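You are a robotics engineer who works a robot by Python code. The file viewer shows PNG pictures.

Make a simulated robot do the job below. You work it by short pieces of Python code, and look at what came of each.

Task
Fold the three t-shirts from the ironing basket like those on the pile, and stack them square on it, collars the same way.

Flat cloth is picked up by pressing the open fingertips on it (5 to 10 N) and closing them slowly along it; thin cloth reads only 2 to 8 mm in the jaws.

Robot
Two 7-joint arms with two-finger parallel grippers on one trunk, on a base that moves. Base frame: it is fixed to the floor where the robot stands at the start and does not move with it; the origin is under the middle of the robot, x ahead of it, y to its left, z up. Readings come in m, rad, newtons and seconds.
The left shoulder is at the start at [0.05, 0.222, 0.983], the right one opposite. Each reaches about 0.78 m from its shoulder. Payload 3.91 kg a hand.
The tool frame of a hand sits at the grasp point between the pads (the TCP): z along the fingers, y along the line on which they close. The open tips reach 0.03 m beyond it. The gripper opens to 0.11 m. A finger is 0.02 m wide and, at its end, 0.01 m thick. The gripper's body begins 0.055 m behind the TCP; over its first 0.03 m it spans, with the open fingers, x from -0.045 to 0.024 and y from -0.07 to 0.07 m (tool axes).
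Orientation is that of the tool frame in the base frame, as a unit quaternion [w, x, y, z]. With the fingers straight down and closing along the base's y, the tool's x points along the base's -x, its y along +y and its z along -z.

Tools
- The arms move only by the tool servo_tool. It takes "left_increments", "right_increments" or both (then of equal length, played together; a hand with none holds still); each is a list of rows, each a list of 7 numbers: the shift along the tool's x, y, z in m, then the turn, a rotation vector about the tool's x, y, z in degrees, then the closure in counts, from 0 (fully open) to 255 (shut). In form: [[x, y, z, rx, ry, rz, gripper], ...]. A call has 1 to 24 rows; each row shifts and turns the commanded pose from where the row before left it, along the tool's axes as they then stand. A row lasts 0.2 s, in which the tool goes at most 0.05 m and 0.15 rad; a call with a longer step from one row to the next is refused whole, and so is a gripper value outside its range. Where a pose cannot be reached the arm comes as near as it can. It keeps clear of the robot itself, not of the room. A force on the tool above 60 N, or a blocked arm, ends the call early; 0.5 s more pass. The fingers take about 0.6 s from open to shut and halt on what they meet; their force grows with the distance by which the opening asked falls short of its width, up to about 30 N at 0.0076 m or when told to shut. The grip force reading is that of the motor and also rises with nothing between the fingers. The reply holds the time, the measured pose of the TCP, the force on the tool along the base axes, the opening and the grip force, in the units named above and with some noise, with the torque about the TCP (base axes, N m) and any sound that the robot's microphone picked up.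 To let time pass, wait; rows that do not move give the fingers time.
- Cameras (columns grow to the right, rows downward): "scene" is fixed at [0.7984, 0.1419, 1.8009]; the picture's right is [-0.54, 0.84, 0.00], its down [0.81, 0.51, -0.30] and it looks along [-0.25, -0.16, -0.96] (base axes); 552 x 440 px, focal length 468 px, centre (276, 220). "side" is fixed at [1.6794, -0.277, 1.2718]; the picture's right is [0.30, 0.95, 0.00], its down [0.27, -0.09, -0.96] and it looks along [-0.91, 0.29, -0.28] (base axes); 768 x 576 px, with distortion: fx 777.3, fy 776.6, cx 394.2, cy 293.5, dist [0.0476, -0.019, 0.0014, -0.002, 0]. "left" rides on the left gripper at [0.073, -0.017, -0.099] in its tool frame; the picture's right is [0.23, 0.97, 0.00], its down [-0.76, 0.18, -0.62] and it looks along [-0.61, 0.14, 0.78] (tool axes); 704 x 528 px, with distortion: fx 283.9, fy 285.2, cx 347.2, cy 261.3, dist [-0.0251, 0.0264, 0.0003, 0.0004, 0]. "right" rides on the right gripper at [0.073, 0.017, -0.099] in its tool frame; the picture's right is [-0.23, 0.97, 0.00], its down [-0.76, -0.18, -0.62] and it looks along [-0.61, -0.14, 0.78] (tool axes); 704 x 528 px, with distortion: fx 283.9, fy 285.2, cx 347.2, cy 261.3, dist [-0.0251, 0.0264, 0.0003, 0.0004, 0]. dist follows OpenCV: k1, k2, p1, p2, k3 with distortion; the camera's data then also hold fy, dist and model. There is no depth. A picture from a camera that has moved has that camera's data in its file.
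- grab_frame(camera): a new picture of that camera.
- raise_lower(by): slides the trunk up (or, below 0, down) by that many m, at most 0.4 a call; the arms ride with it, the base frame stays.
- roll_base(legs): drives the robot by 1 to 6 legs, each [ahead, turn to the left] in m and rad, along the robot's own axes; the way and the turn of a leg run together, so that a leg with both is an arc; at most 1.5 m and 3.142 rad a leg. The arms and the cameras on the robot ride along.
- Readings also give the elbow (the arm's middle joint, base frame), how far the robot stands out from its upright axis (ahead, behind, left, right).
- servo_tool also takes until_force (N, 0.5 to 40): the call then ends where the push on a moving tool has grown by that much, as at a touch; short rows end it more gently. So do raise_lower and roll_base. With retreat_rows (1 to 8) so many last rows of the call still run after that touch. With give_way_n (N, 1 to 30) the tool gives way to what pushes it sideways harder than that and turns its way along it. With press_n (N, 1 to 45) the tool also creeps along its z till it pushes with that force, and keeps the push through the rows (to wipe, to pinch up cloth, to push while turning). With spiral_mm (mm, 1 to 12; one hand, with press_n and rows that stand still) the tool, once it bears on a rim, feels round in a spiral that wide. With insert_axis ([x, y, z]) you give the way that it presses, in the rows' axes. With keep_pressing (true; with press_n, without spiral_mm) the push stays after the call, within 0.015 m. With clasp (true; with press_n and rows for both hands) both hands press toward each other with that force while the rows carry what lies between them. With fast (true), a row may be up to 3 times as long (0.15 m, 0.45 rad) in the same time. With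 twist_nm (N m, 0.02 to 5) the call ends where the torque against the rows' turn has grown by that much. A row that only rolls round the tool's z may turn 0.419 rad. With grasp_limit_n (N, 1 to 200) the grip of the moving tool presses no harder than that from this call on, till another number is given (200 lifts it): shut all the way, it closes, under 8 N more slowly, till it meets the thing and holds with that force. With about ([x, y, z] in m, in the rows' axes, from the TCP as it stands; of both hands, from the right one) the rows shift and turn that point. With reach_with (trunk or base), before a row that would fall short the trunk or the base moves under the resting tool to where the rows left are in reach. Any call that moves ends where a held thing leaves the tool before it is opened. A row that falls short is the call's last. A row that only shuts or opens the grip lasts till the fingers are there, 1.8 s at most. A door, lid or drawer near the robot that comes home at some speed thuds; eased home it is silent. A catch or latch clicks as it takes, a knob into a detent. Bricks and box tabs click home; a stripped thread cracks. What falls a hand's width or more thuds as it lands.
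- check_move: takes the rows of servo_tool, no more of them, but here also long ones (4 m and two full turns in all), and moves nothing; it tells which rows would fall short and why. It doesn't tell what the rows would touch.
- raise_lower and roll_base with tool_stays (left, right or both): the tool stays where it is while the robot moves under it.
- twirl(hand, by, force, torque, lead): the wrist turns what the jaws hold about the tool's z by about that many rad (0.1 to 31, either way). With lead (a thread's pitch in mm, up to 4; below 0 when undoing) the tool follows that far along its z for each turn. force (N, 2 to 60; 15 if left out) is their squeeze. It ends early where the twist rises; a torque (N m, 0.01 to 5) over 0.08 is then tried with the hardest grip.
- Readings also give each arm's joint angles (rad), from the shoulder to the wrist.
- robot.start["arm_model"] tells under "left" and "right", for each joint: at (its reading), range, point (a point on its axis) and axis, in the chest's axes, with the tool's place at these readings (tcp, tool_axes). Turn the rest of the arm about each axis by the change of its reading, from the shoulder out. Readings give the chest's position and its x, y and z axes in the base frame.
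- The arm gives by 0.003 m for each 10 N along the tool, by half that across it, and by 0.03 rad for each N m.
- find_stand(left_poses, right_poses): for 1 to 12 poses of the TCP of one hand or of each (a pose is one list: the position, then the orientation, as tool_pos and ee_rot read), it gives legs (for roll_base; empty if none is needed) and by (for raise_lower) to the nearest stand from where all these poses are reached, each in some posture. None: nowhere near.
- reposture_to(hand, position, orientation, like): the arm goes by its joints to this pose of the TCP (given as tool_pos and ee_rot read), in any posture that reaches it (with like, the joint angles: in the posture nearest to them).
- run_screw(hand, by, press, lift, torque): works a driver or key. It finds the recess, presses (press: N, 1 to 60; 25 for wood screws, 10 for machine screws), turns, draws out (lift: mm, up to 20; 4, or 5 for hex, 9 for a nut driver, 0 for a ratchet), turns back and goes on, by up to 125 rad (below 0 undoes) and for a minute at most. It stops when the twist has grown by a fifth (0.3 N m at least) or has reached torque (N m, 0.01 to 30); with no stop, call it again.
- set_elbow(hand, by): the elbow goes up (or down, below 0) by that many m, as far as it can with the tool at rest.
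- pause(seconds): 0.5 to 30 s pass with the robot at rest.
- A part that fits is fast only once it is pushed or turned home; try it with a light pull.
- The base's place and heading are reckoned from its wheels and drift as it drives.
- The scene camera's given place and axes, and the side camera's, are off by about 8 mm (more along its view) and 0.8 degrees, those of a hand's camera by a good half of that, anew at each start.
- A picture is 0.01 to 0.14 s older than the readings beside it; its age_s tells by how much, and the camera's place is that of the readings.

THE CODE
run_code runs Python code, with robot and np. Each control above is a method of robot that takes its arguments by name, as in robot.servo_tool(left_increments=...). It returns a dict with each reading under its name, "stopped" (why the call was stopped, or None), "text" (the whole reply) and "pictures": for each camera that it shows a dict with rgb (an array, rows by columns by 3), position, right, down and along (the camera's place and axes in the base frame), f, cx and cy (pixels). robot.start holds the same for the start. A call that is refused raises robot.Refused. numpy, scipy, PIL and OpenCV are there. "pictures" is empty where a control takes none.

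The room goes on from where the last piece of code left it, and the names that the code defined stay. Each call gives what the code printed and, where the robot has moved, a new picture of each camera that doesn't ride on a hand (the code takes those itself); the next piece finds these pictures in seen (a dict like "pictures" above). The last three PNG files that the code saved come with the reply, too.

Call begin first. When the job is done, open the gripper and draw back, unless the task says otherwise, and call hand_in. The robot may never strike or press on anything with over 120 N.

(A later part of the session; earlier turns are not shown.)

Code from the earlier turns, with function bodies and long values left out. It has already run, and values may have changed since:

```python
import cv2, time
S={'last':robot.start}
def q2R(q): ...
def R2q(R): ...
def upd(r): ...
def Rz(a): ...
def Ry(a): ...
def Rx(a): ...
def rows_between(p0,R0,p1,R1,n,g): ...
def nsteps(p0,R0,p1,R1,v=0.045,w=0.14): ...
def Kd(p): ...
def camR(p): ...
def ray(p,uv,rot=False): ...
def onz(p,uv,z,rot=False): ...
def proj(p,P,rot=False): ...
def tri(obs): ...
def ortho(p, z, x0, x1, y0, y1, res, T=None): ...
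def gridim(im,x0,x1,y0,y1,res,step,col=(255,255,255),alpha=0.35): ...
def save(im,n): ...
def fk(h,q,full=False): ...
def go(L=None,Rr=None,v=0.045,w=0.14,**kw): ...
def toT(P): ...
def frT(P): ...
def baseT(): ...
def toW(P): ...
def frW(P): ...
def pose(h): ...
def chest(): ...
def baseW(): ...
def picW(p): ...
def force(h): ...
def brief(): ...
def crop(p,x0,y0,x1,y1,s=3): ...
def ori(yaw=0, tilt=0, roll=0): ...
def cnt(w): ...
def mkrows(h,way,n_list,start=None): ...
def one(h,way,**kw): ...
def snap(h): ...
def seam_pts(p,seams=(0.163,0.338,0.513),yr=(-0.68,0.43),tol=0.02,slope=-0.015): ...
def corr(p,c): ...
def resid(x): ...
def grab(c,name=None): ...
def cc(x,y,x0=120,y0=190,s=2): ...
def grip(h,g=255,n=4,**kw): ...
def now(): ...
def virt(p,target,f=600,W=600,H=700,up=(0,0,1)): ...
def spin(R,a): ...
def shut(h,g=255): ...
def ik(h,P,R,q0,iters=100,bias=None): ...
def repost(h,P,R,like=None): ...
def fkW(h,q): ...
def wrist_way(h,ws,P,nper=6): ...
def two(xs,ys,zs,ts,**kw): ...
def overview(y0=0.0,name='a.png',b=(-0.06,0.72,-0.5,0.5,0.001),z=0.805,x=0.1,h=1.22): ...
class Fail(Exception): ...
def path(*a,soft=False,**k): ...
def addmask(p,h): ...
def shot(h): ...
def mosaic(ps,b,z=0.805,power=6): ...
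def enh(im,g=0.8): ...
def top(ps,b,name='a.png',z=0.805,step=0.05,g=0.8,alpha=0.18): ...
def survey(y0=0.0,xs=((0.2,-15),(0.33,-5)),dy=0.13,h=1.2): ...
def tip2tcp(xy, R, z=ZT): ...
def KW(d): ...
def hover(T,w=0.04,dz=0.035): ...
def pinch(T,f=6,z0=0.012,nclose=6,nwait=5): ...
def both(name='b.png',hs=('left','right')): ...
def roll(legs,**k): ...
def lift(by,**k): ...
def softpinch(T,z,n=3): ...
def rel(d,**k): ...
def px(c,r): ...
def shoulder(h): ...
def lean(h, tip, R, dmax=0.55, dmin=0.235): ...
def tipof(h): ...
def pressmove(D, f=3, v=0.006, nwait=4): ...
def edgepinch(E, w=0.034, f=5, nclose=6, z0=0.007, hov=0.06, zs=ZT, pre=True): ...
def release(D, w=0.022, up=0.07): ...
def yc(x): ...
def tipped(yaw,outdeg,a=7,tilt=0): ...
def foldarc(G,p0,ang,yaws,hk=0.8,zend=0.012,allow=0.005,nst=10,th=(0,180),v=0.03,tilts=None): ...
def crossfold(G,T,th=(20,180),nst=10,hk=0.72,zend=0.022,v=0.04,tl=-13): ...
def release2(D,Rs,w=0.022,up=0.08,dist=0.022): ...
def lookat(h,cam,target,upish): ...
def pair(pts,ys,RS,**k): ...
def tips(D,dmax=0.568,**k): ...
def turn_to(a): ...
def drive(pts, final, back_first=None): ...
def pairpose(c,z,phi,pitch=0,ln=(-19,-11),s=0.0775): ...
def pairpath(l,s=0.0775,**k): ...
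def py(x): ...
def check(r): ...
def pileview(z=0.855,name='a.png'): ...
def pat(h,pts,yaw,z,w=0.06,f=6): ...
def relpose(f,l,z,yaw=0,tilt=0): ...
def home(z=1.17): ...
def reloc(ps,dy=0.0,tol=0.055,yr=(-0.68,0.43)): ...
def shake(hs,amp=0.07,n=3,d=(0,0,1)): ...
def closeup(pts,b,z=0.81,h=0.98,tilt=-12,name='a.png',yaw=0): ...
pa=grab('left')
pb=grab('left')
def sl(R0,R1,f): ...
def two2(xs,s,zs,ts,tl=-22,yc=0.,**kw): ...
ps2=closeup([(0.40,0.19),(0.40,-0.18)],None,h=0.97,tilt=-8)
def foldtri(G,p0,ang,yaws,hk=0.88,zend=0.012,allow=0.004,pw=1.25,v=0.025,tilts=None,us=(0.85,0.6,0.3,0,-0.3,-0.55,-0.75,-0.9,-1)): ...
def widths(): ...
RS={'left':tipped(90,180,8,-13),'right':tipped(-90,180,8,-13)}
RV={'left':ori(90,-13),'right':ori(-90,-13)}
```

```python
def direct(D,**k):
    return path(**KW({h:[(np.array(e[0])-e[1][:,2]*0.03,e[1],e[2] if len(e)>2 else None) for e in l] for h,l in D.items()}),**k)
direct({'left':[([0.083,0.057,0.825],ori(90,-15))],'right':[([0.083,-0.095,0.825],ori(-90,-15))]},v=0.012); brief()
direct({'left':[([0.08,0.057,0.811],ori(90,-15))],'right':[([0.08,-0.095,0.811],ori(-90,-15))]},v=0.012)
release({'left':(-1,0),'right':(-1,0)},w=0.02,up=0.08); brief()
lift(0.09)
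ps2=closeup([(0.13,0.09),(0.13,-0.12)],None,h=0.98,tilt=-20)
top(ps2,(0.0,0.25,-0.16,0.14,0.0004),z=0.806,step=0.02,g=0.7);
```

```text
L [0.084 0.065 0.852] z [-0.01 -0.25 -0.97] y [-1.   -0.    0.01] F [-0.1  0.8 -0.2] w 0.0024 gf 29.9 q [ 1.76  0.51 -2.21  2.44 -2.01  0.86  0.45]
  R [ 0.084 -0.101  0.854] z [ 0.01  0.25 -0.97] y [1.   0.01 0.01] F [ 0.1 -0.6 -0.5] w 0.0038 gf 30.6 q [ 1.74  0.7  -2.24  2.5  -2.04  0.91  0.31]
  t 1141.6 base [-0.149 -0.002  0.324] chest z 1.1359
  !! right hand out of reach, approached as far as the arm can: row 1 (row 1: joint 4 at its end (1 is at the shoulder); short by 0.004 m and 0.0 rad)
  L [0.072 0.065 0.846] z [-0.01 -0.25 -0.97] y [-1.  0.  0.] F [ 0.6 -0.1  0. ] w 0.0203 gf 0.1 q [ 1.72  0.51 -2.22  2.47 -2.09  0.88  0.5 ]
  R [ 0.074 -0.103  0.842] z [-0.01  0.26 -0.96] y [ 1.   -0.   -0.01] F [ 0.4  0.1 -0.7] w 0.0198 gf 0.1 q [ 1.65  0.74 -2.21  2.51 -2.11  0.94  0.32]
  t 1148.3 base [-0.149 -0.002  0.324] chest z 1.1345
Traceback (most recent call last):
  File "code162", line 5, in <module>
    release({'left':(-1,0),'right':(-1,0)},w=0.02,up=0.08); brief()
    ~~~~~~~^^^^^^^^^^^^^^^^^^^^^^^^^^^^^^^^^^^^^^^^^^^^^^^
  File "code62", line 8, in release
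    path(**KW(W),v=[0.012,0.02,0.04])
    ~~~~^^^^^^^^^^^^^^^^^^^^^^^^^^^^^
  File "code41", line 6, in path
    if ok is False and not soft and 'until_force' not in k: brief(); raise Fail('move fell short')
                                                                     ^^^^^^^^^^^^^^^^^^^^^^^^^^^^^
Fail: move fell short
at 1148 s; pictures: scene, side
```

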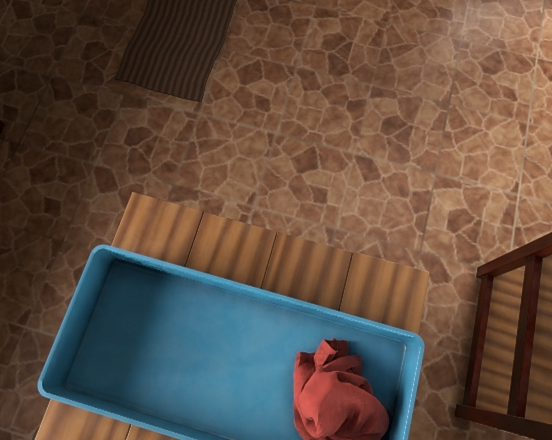

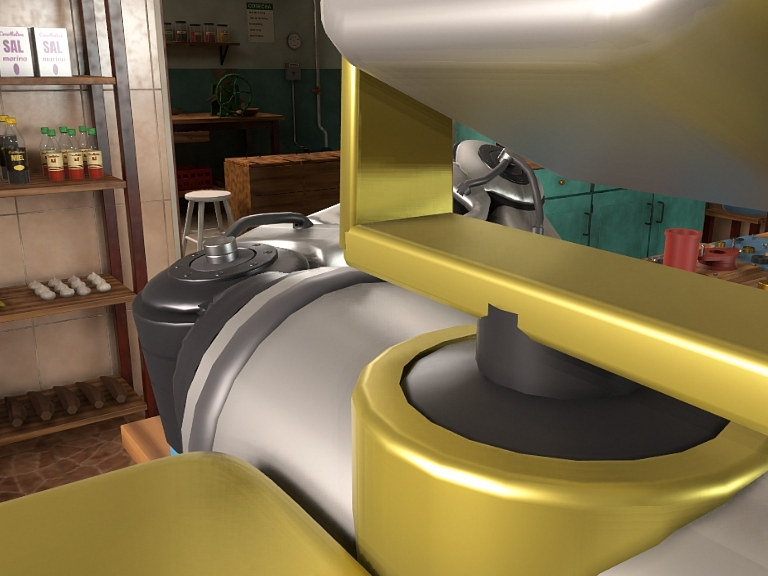

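```python
lift(0.09)
ps2=closeup([(0.13,0.10),(0.13,-0.13)],None,h=0.98,tilt=-20)
top(ps2,(0.0,0.25,-0.16,0.14,0.0004),z=0.806,step=0.02,g=0.7);
```

```text
at 1153 s; pictures: scene, side, a.png
```

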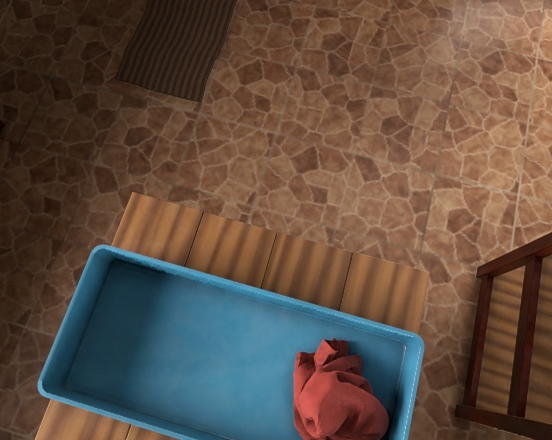

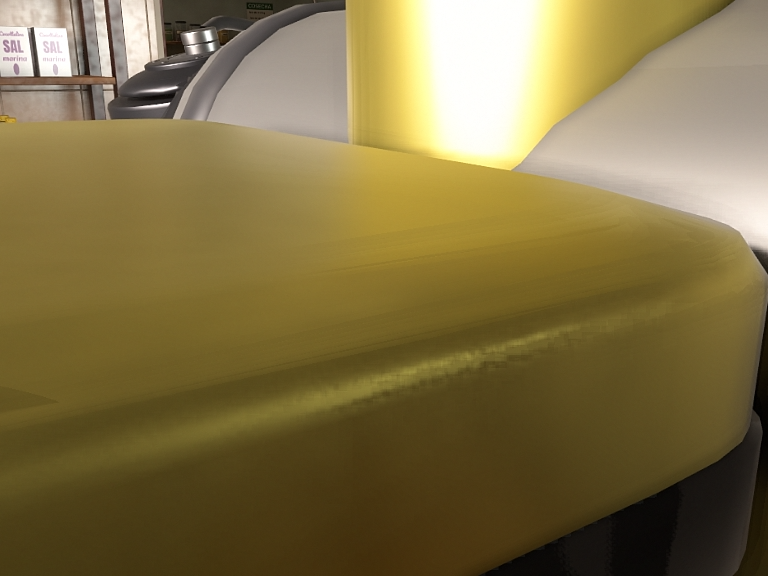

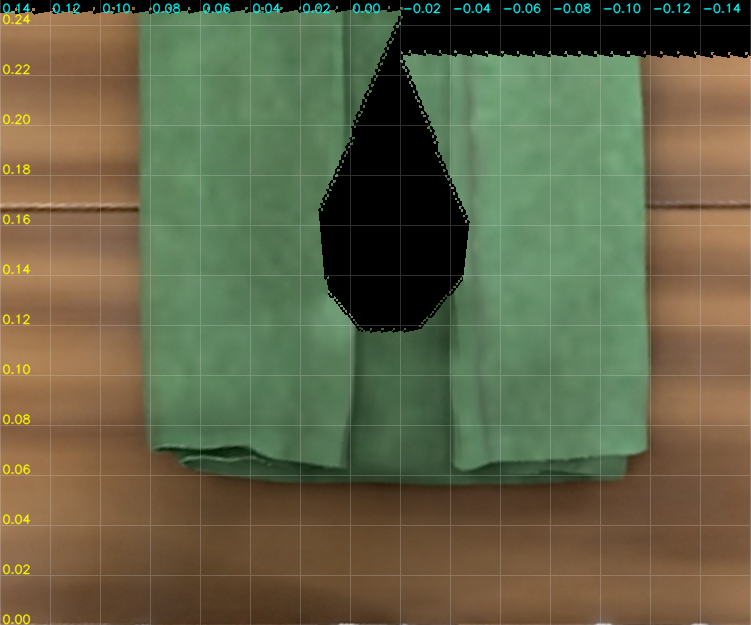

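```python
RS={'left':tipped(90,180,13,-15),'right':tipped(-90,180,13,-15)}
for h,y in (('left',0.055),('right',-0.096)):
    print(RS[h][:,2],lean(h,[0.066,y,0.86],RS[h],0.568)[1][:,2],lean(h,[0.066,y,0.81],RS[h],0.568)[1][:,2])
```

```text
[ 0.217 -0.259 -0.941] [ 0.182 -0.224 -0.957] [ 0.217 -0.259 -0.941]
[ 0.217  0.259 -0.941] [ 0.069  0.147 -0.987] [ 0.217  0.259 -0.941]
at 1153 s; pictures: none, as the robot has not moved
```

```python
direct({'left':[([0.12,0.09,0.92],ori(60,-15),cnt(0.042)),([0.085,0.06,0.86],ori(90,-15)),([0.067,0.055,0.83],RS['left'])],
        'right':[([0.12,-0.13,0.92],ori(-60,-15),cnt(0.042)),([0.085,-0.10,0.86],ori(-90,-15)),([0.066,-0.096,0.83],RS['right'])]},w=0.14)
edgepinch({'left':((0.088,0.054),180,RS['left']),'right':((0.087,-0.095),180,RS['right'])},w=0.042,f=7,z0=0.011,nclose=8,pre=False)
direct({'left':[([0.083,0.054,0.828],ori(90,-15))],'right':[([0.083,-0.095,0.828],ori(-90,-15))]},v=0.012); brief(); both('a.png');
```

```text
left tip [0.088 0.05  0.806] w 0.0027 gf 29.8 F [-1.3  0.7  4.7]
right tip [ 0.087 -0.092  0.806] w 0.0053 gf 4.2 F [-1.3 -0.7  5.5]
  L [0.082 0.062 0.856] z [ 0.   -0.26 -0.97] y [-1. -0. -0.] F [ 0.1 -0.8  1.3] w 0.0027 gf 30.3 q [ 1.34  0.56 -2.15  2.26 -2.31  0.94  0.36]
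  R [ 0.085 -0.102  0.852] z [ 0.    0.26 -0.97] y [ 1.   -0.01 -0.  ] F [ 0.3  0.6 -0.4] w 0.0052 gf 3.5 q [ 1.28  0.75 -2.12  2.3  -2.33  0.95  0.21]
  t 1162.1 base [-0.149 -0.002  0.324] chest z 1.2292
at 1162 s; pictures: scene, side, a.png
```

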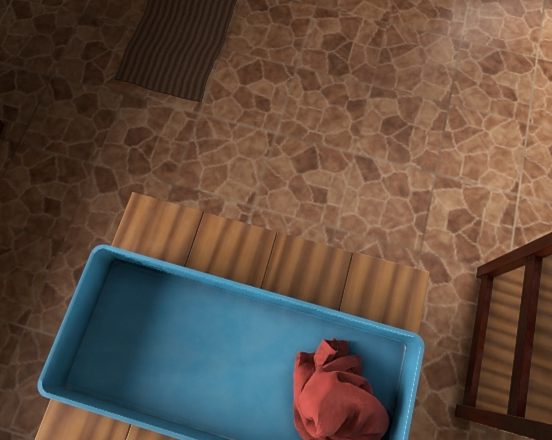

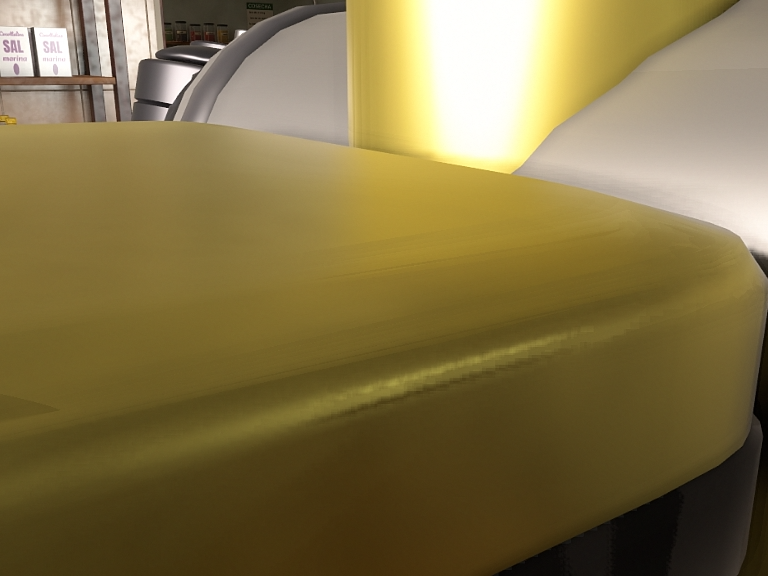

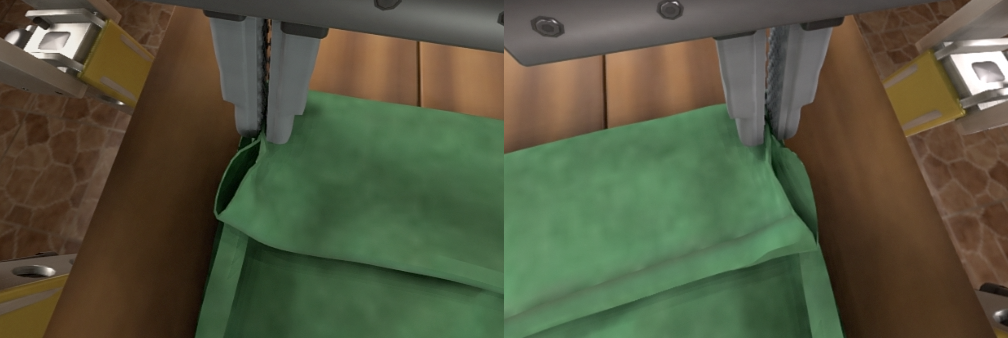

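```python
direct({'left':[([0.10,0.054,0.86],ori(90,-15,15))],'right':[([0.10,-0.095,0.86],ori(-90,-15,-15))]},v=0.012); brief()
ps=[grab(h) for h in ('left','right')]
save(np.hstack([cv2.resize(enh(p['rgb'][::-1,::-1][270:528,250:450],0.6),None,fx=2.6,fy=2.6,interpolation=cv2.INTER_CUBIC) for p in ps]),'a.png')
```

```text
L [0.111 0.063 0.887] z [-0.25 -0.25 -0.93] y [-0.97  0.07  0.24] F [ 0.  -1.1 -1.4] w 0.0029 gf 30.0 q [ 1.51  0.55 -2.13  2.1  -1.62  0.84 -0.15]
  R [ 0.106 -0.103  0.89 ] z [-0.26  0.24 -0.94] y [ 0.97  0.06 -0.25] F [-0.4 -1.4  0.6] w 0.0051 gf 3.5 q [ 1.47  0.72 -2.08  2.15 -1.65  0.93 -0.23]
  t 1163.5 base [-0.149 -0.002  0.324] chest z 1.2277
at 1164 s; pictures: scene, side, a.png
```

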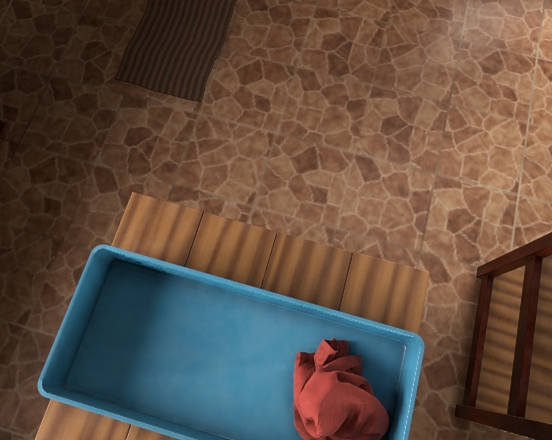

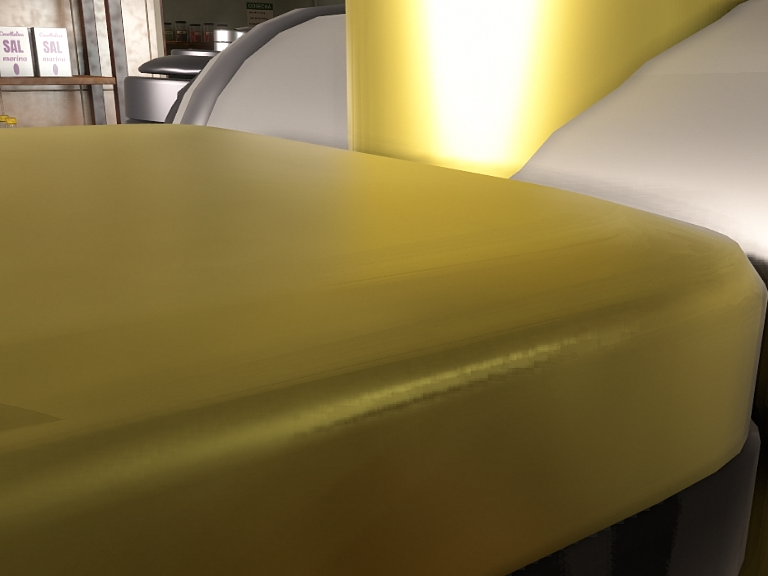

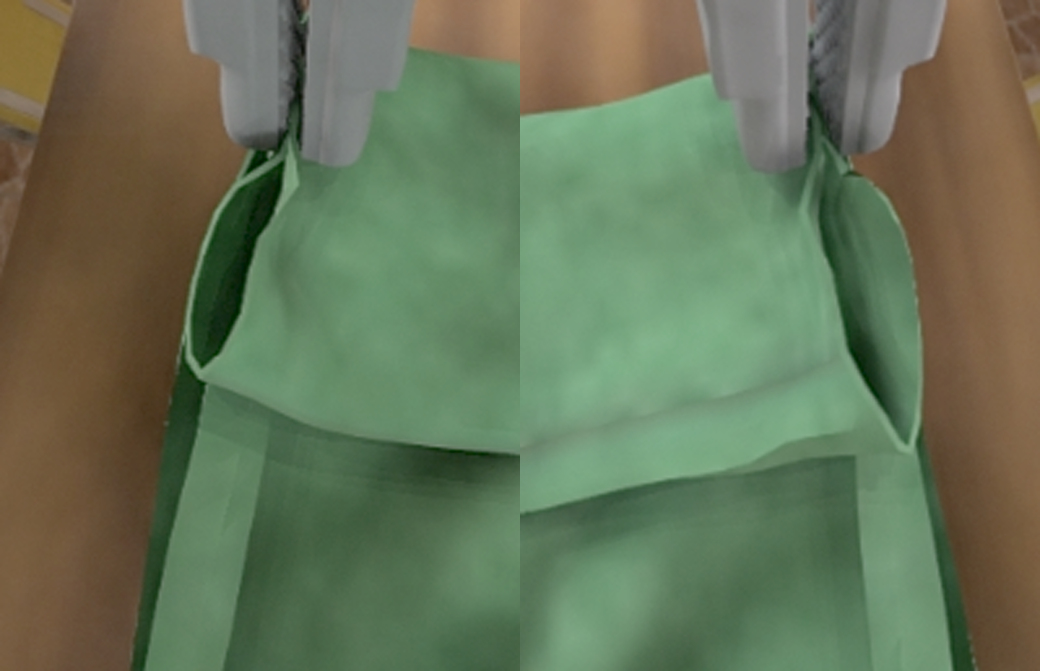

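```python
def dpair(pts,ys,ln=-15,**k):
    # pts: (x,z,back lean[,dy])
    return direct({'left':[([p[0],ys[0]+(p[3] if len(p)>3 else 0),p[1]],ori(90,ln,p[2])) for p in pts],'right':[([p[0],ys[1]+(p[3] if len(p)>3 else 0),p[1]],ori(-90,ln,-p[2])) for p in pts]},**k)
dpair([(0.045,0.87,15),(0.06,0.90,12),(0.14,0.95,5),(0.20,0.975,0)],(0.054,-0.095),v=0.018); brief()
upd(robot.pause(seconds=0.5))
ps=[shot('left'),shot('right')]
top(ps,(0.15,0.58,-0.20,0.20,0.0006),z=0.81,step=0.02);
```

```text
L [0.201 0.06  1.004] z [-0.01 -0.26 -0.97] y [-1.    0.    0.01] F [-0.1  0.3 -0.3] w 0.0029 gf 29.5 q [ 1.76  0.62 -1.94  2.09 -1.52  1.01 -0.15]
  R [ 0.2   -0.103  1.005] z [ 0.    0.27 -0.96] y [ 1. -0.  0.] F [-0.7 -0.8 -0.6] w 0.0051 gf 3.6 q [ 1.72  0.79 -1.9   2.15 -1.54  1.07 -0.24]
  t 1167.2 base [-0.149 -0.002  0.324] chest z 1.2323
at 1168 s; pictures: scene, side, a.png
```

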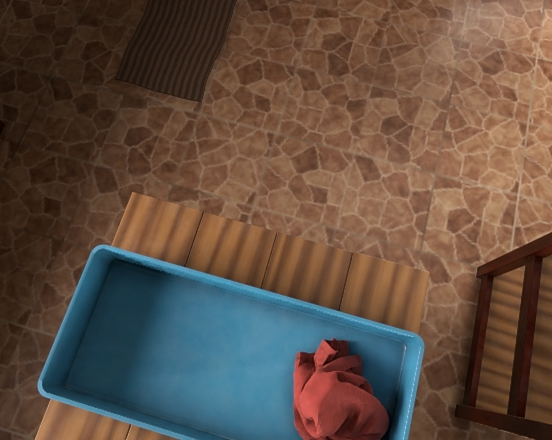

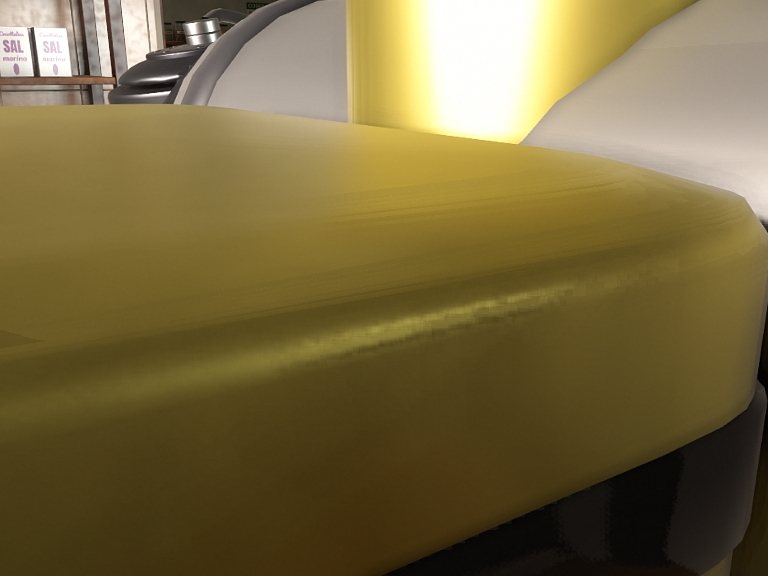

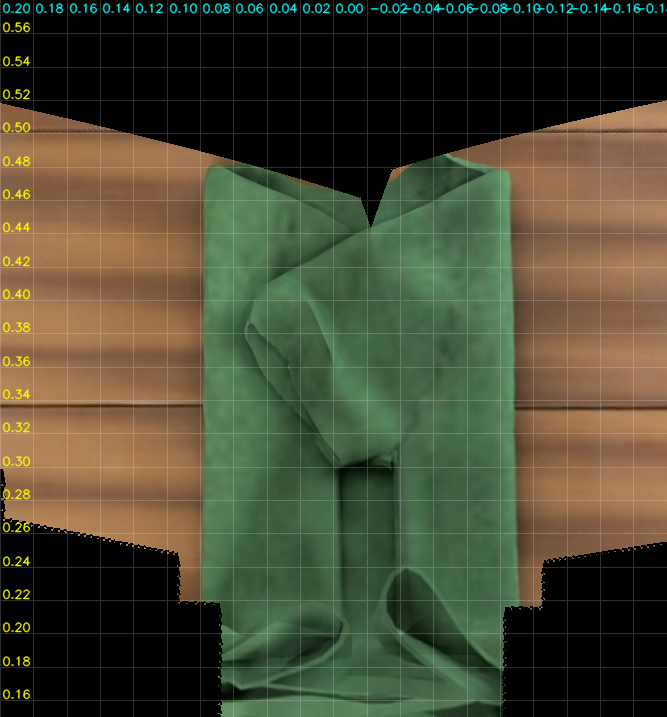

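```python
dpair([(0.245,0.992,0,0.002)],(0.054,-0.095),v=0.018)
lift(-0.11,tool_stays='both'); brief()
dpair([(0.30,0.952,0,0.004),(0.37,0.885,0,0.006),(0.42,0.842,0,0.007),(0.445,0.828,0,0.007)],(0.054,-0.095),v=0.018); brief(); both('a.png');
```

```text
L [0.245 0.065 1.023] z [ 0.   -0.26 -0.96] y [-1.   -0.01 -0.  ] F [-0.2  0.3 -0.7] w 0.0029 gf 30.0 q [ 1.95  0.63 -1.75  1.9  -1.18  1.26 -0.34]
  R [ 0.245 -0.101  1.022] z [ 0.    0.26 -0.97] y [1. 0. 0.] F [ 0.3 -1.   0. ] w 0.0051 gf 3.7 q [ 1.92  0.74 -1.72  1.94 -1.2   1.32 -0.4 ]
  t 1171.5 base [-0.149 -0.002  0.324] chest z 1.1253
  L [0.446 0.067 0.855] z [-0.01 -0.26 -0.97] y [-1.    0.01  0.  ] F [0.5 0.2 0.7] w 0.0029 gf 29.7 q [ 1.48  0.14 -1.77  0.68 -1.23  1.25 -1.1 ]
  R [ 0.445 -0.096  0.855] z [-0.    0.26 -0.97] y [ 1.  0. -0.] F [-0.1 -0.5  0.7] w 0.0052 gf 3.6 q [ 1.48  0.22 -1.74  0.75 -1.26  1.25 -1.1 ]
  t 1175.3 base [-0.149 -0.002  0.324] chest z 1.1253
at 1175 s; pictures: scene, side, a.png
```

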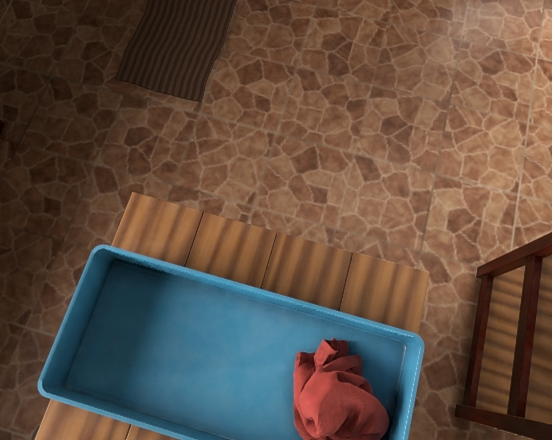

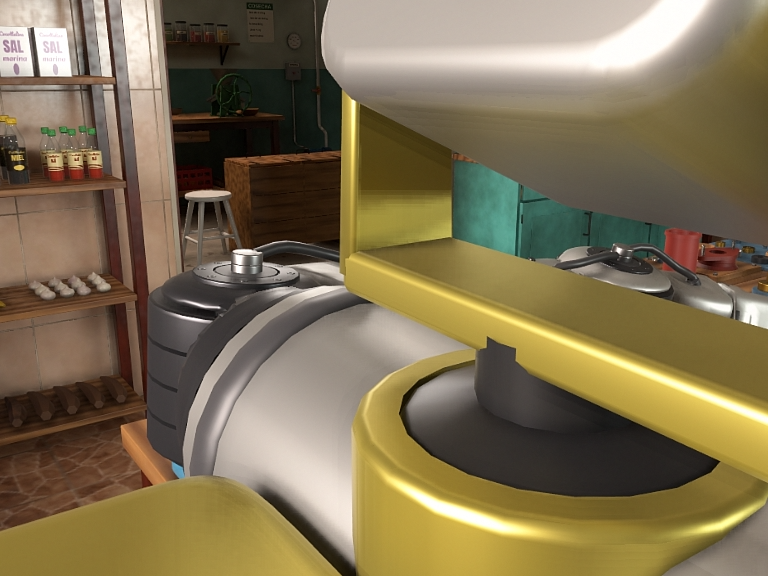

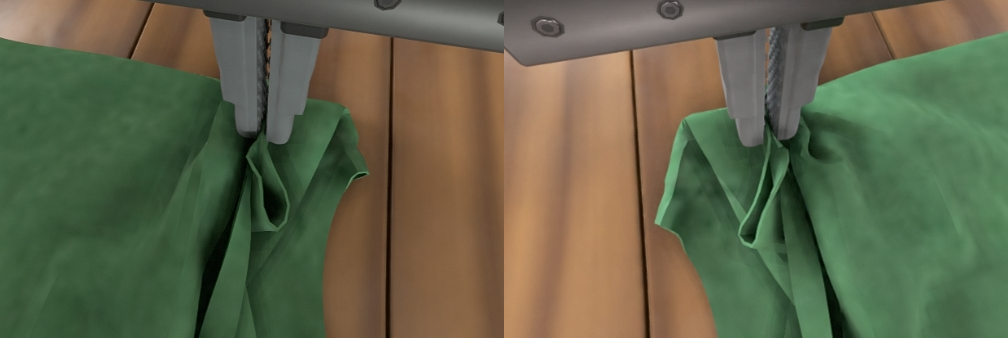

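```python
dpair([(0.453,0.827,3,0.007)],(0.054,-0.095),v=0.01,soft=True)
shut(['left','right'],cnt(0.022))
tips({'left':[([0.478,0.061,0.829],ori(90,-15)),([0.49,0.061,0.85],ori(90,-15)),([0.48,0.08,0.93],ori(90,-15))],'right':[([0.478,-0.088,0.829],ori(-90,-15)),([0.49,-0.088,0.85],ori(-90,-15)),([0.48,-0.11,0.93],ori(-90,-15))]},v=[0.01,0.02,0.04])
path(L=[([0.38,0.13,1.05],ori(45,-10),0)],Rr=[([0.38,-0.15,1.05],ori(-45,-10),0)],w=0.145)
ps=survey(-0.012,xs=((0.37,-10),),dy=0.11,h=1.08)
top(ps,(0.18,0.55,-0.17,0.15,0.0005),z=0.82,step=0.02);
```

```text
at 1184 s; pictures: scene, side, a.png
```

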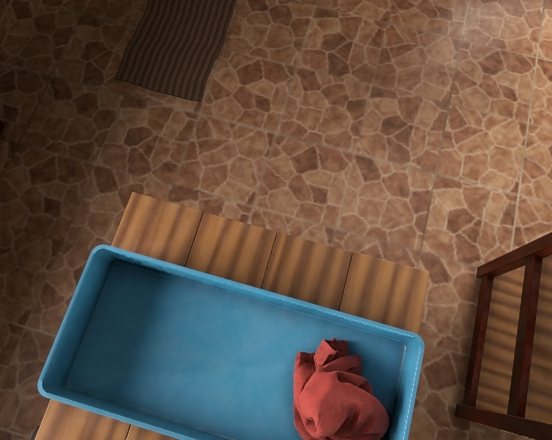

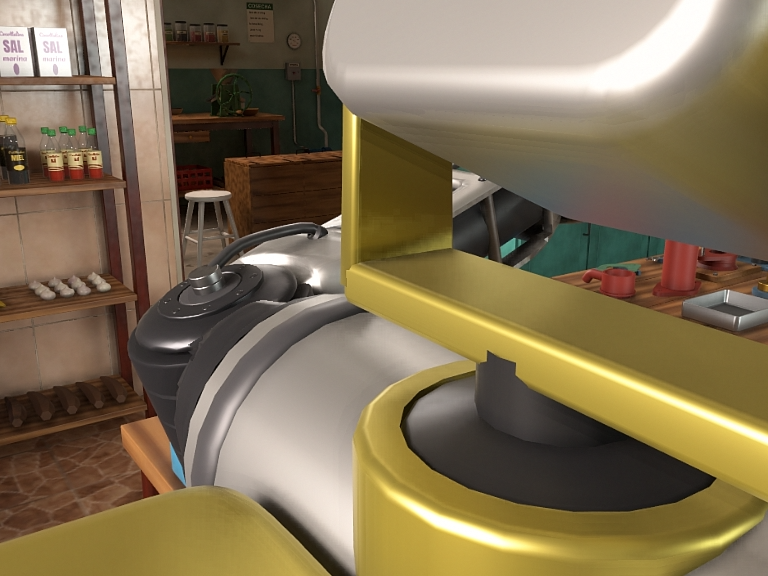

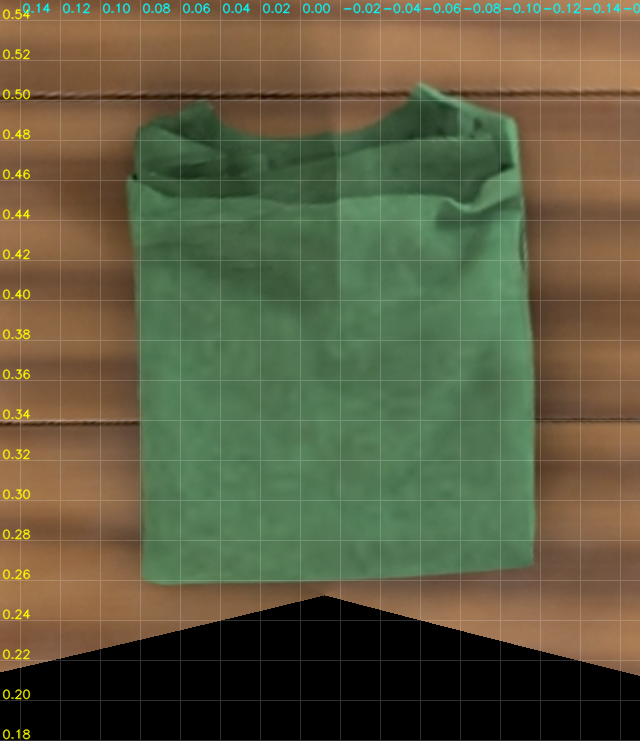

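```python
path(L=[([0.44,0.17,0.92],ori(-80,15),0)],Rr=[([0.30,-0.22,1.08],ori(0,0),0)],w=0.145); upd(robot.pause(seconds=0.4)); pa=grab('left')
path(L=[([0.30,0.22,1.08],ori(0,0),0)],Rr=[([0.44,-0.19,0.92],ori(80,15),0)],w=0.145); upd(robot.pause(seconds=0.4)); pb=grab('right')
save(np.vstack([enh(virt(p,[0.44,y,0.815],f=800,W=900,H=450)['rgb'],0.7) for p,y in((pa,0.04),(pb,-0.06))]),'a.png')
```

```text
!! left hand out of reach, approached as far as the arm can: row 5 (row 5: joint 7 at its end (1 is at the shoulder); short by 0.005 m and 0.035 rad)
  L [0.401 0.128 1.01 ] z [-0.03 -0.06 -1.  ] y [ 0.56  0.82 -0.07] F [-0.3  0.   0.3] w 0.1102 gf 0.1 q [ 1.65  0.37 -1.4   1.08 -1.53  1.76 -3.01]
  R [ 0.338 -0.167  1.081] z [-0.1  0.  -1. ] y [0. 1. 0.] F [0.2 0.  0.9] w 0.1093 gf 0.1 q [ 1.92  0.54 -1.62  1.32 -1.23  1.83 -2.31]
  t 1185.1 base [-0.149 -0.002  0.324] chest z 1.1158
Traceback (most recent call last):
  File "code170", line 1, in <module>
    path(L=[([0.44,0.17,0.92],ori(-80,15),0)],Rr=[([0.30,-0.22,1.08],ori(0,0),0)],w=0.145); upd(robot.pause(seconds=0.4)); pa=grab('left')
    ~~~~^^^^^^^^^^^^^^^^^^^^^^^^^^^^^^^^^^^^^^^^^^^^^^^^^^^^^^^^^^^^^^^^^^^^^^^^^^^^^^^^^^
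  File "code41", line 6, in path
    if ok is False and not soft and 'until_force' not in k: brief(); raise Fail('move fell short')
                                                                     ^^^^^^^^^^^^^^^^^^^^^^^^^^^^^
Fail: move fell short
at 1185 s; pictures: scene, side
```

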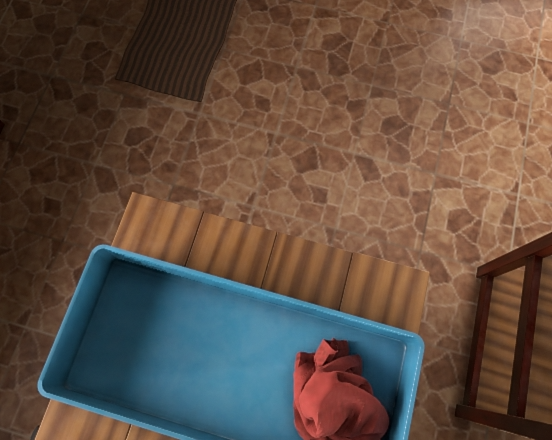

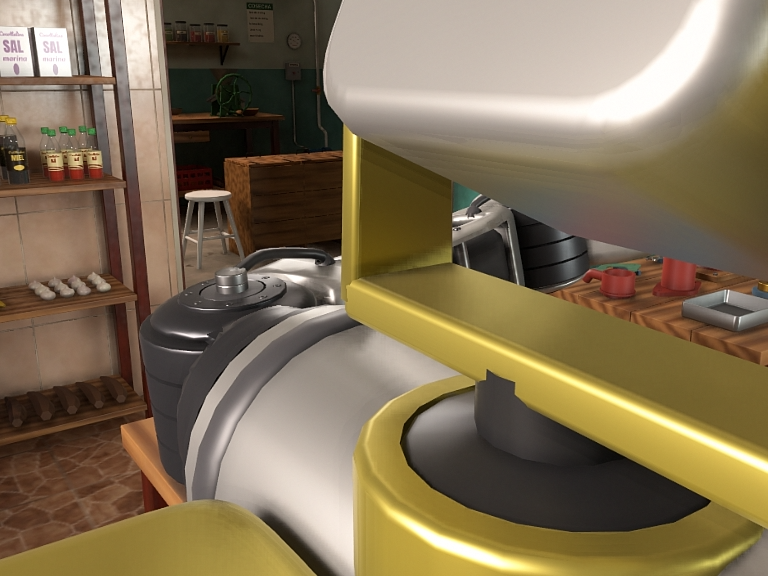

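```python
path(L=[([0.36,0.10,1.05],ori(40,0),0)],Rr=[([0.25,-0.30,1.08],ori(0,0),0)],w=0.145)
tips({'left':[([0.47,-0.02,0.89],ori(90,0),0)]},w=0.145); upd(robot.pause(seconds=0.4)); pa=grab('left')
path(L=[([0.3,0.10,1.05],ori(40,0),0),([0.25,0.30,1.08],ori(0,0),0)],w=0.145)
tips({'right':[([0.36,-0.10,1.02],ori(-40,0),0),([0.47,-0.01,0.89],ori(-90,0),0)]},w=0.145); upd(robot.pause(seconds=0.4)); pb=grab('right')
save(np.vstack([enh(virt(p,[0.45,y,0.815],f=600,W=900,H=450)['rgb'],0.7) for p,y in((pa,0.03),(pb,-0.05))]),'a.png')
```

```text
Traceback (most recent call last):
  File "code171", line 2, in <module>
    tips({'left':[([0.47,-0.02,0.89],ori(90,0),0)]},w=0.145); upd(robot.pause(seconds=0.4)); pa=grab('left')
                                                                  ~~~~~~~~~~~^^^^^^^^^^^^^
Refused: 0.4 is not a number from 0.5 to 30
at 1189 s; pictures: scene, side
```

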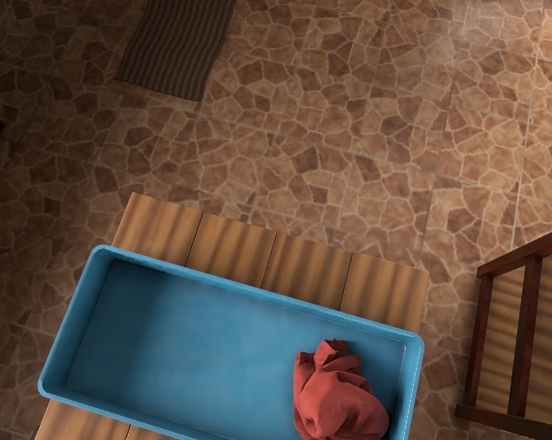

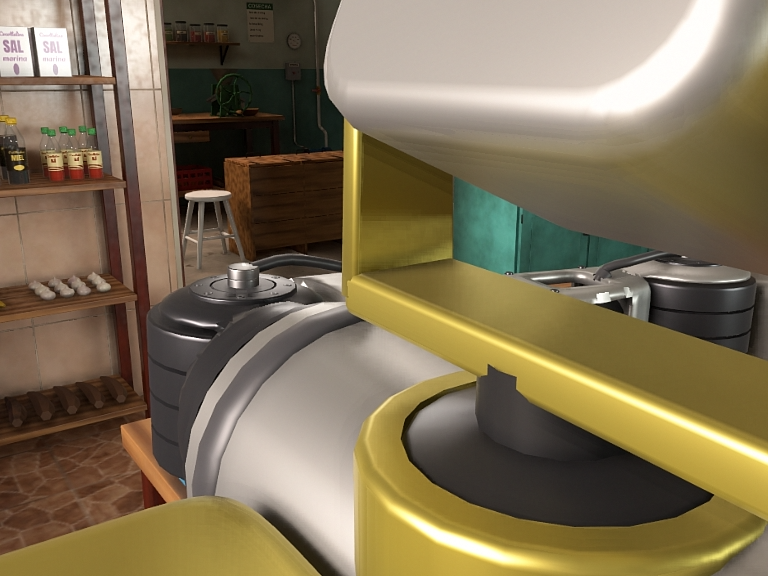

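```python
pa=grab('left')
path(L=[([0.3,0.10,1.05],ori(40,0),0),([0.25,0.30,1.08],ori(0,0),0)],w=0.145)
tips({'right':[([0.36,-0.10,1.02],ori(-40,0),0),([0.47,-0.01,0.89],ori(-90,0),0)]},w=0.145); upd(robot.pause(seconds=0.5)); pb=grab('right')
save(np.vstack([enh(virt(p,[0.45,y,0.815],f=600,W=900,H=450)['rgb'],0.7) for p,y in((pa,0.0),(pb,-0.03))]),'a.png')
```

```text
at 1196 s; pictures: scene, side, a.png
```

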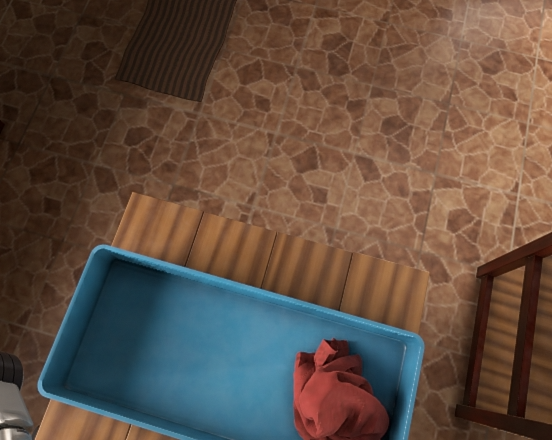

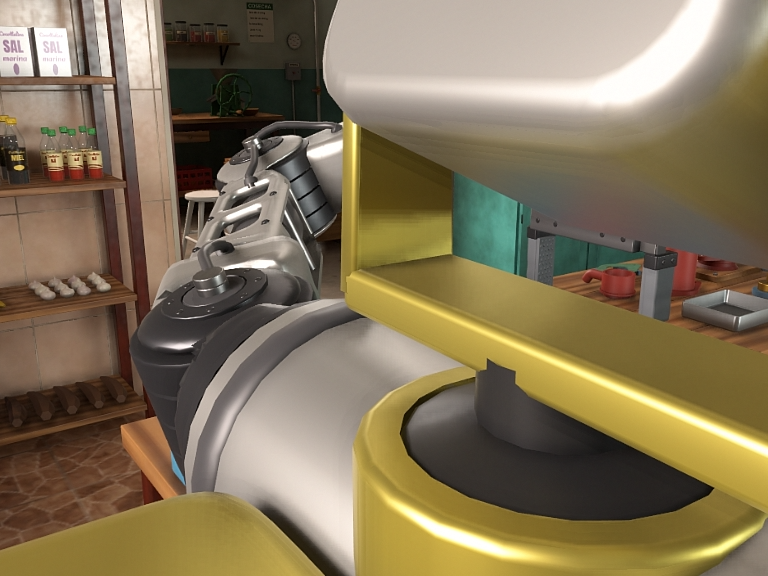

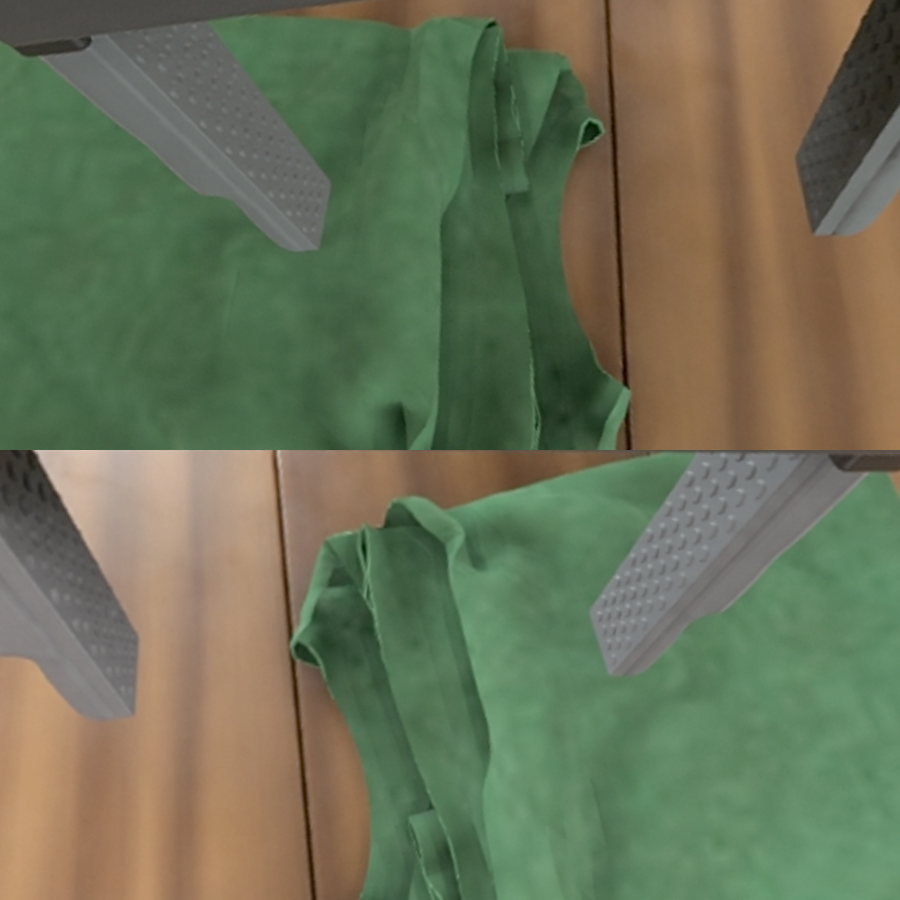

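```python
va=virt(pa,[0.45,0.0,0.815],f=600,W=900,H=450); vb=virt(pb,[0.45,-0.03,0.815],f=600,W=900,H=450)
print(tri([(va,(441,212),0),(vb,(490,305),0)]))
print(tri([(va,(528,191),0),(vb,(409,366),0)]))
print(tri([(va,(437,420),0),(vb,(450,112),0)]))
print(tri([(va,(403,404),0),(vb,(484,120),0)]))
print(tri([(va,(629,391),0),(vb,(292,195),0)]))
```

```text
(array([0.444, 0.003, 0.82 ]), [0.0023267653563475432, 0.002326765356347751])
(array([0.476, 0.017, 0.812]), [0.002994578161997475, 0.00299457816199727])
(array([ 0.447, -0.069,  0.83 ]), [0.003682815683571261, 0.0036828156835712364])
(array([ 0.435, -0.065,  0.828]), [0.004297504013021747, 0.004297504013021816])
(array([ 0.511, -0.055,  0.812]), [0.003232105198414823, 0.0032321051984146704])
at 1196 s; pictures: none, as the robot has not moved
```

```python
Rq=ori(-90,-5)
tips({'right':[([0.443,-0.055,0.86],Rq,cnt(0.034)),([0.443,-0.055,0.8185],Rq)]},v=[0.04,0.012]); shut('right'); print(widths(),tipof('right'),force('right'))
both('a.png',hs=('right',));
```

```text
(0.1102, 0.0026) [ 0.442 -0.056  0.818] [0.076 0.821 0.5  ]
at 1199 s; pictures: scene, side, a.png
```

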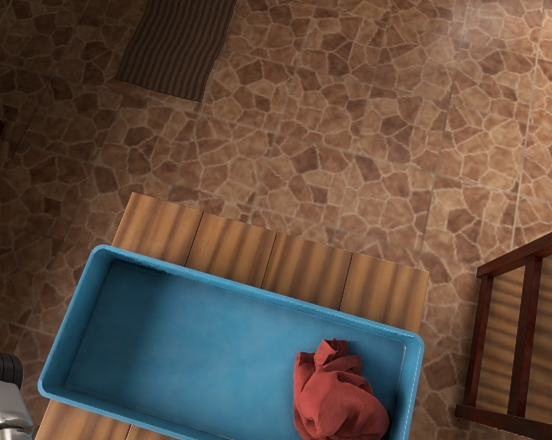

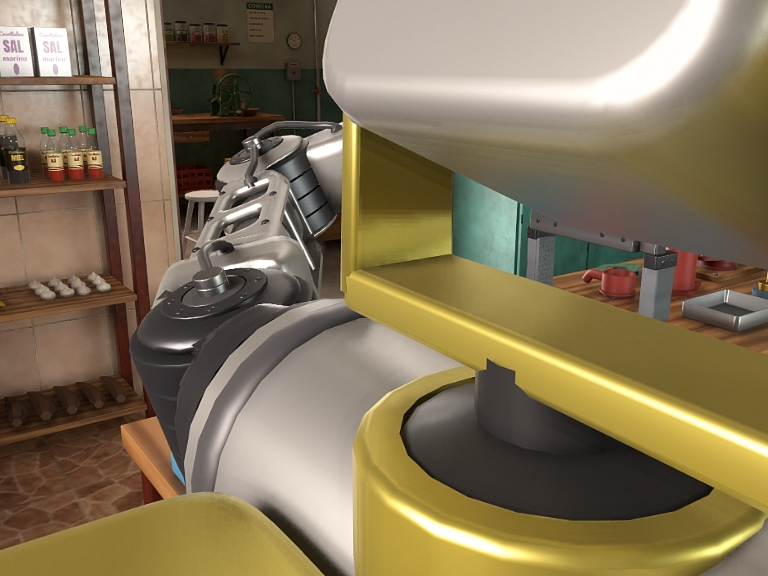

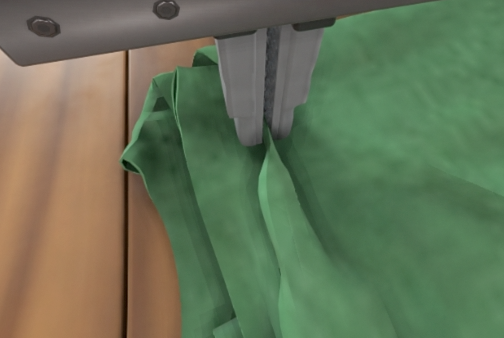

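```python
tips({'right':[([0.452,-0.055,0.826],Rq),([0.464,-0.055,0.825],Rq)]},v=0.008)
shut('right',cnt(0.018)); tips({'right':[([0.484,-0.055,0.824],Rq),([0.492,-0.055,0.85],Rq),([0.46,-0.08,0.95],Rq),([0.36,-0.2,1.05],ori(-40,-5),0)]},v=[0.008,0.02,0.04,0.045])
tips({'left':[([0.36,0.12,1.0],ori(40,0),0),([0.46,0.02,0.89],ori(90,0),0)]},w=0.145); upd(robot.pause(seconds=0.5)); pa=shot('left')
va=virt(pa,[0.45,0.0,0.815],f=600,W=900,H=550)
im=gridim(enh(ortho(pa,0.818,0.38,0.53,-0.12,0.12,0.0003),0.7),0.38,0.53,-0.12,0.12,0.0003,0.02,alpha=0.2); save(im,'a.png')
```

```text
at 1212 s; pictures: scene, side, a.png
```

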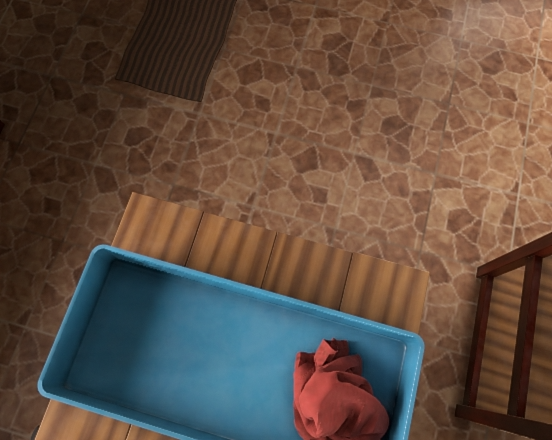

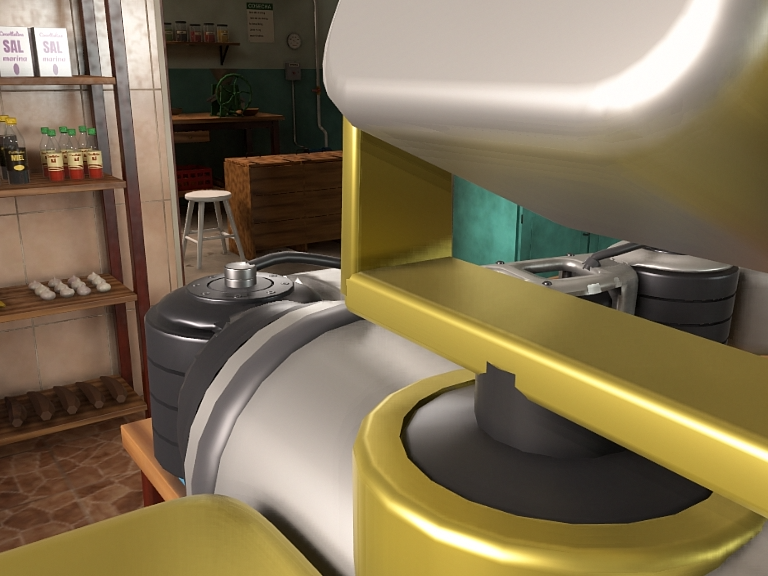

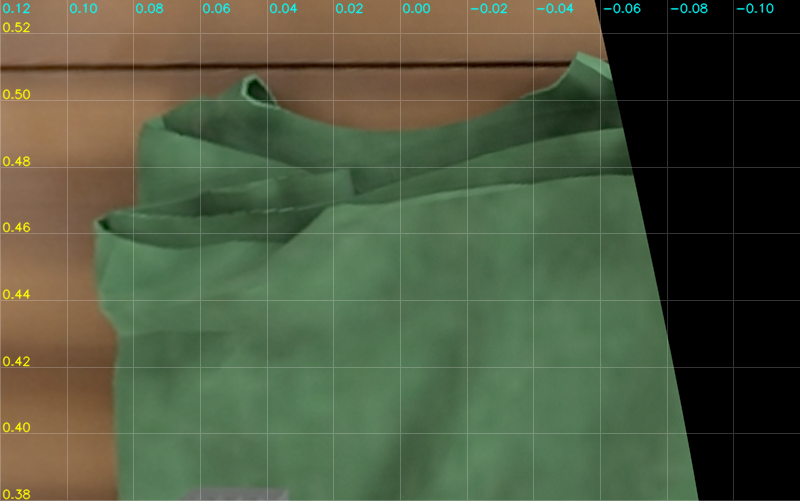

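```python
Rq=ori(90,-5)
tips({'left':[([0.452,0.058,0.86],Rq,cnt(0.04)),([0.452,0.058,0.8175],Rq)]},v=[0.04,0.012]); shut('left'); print(widths(),tipof('left'),force('left'))
both('b.png',hs=('left',))
if 0.0015<widths()[0]<0.006:
    tips({'left':[([0.46,0.057,0.826],Rq),([0.471,0.056,0.825],Rq)]},v=0.008)
    shut('left',cnt(0.018)); tips({'left':[([0.49,0.056,0.824],Rq),([0.497,0.056,0.85],Rq),([0.46,0.08,0.95],Rq),([0.38,0.13,1.05],ori(40,-5),0)]},v=[0.008,0.02,0.04,0.045])
    ps=survey(-0.012,xs=((0.37,-10),),dy=0.11,h=1.08)
    top(ps,(0.24,0.55,-0.17,0.15,0.0005),z=0.817,step=0.02);
```

```text
(0.0039, 0.1094) [0.452 0.059 0.817] [ 0.189 -0.066  1.5  ]
at 1224 s; pictures: scene, side, b.png, a.png
```

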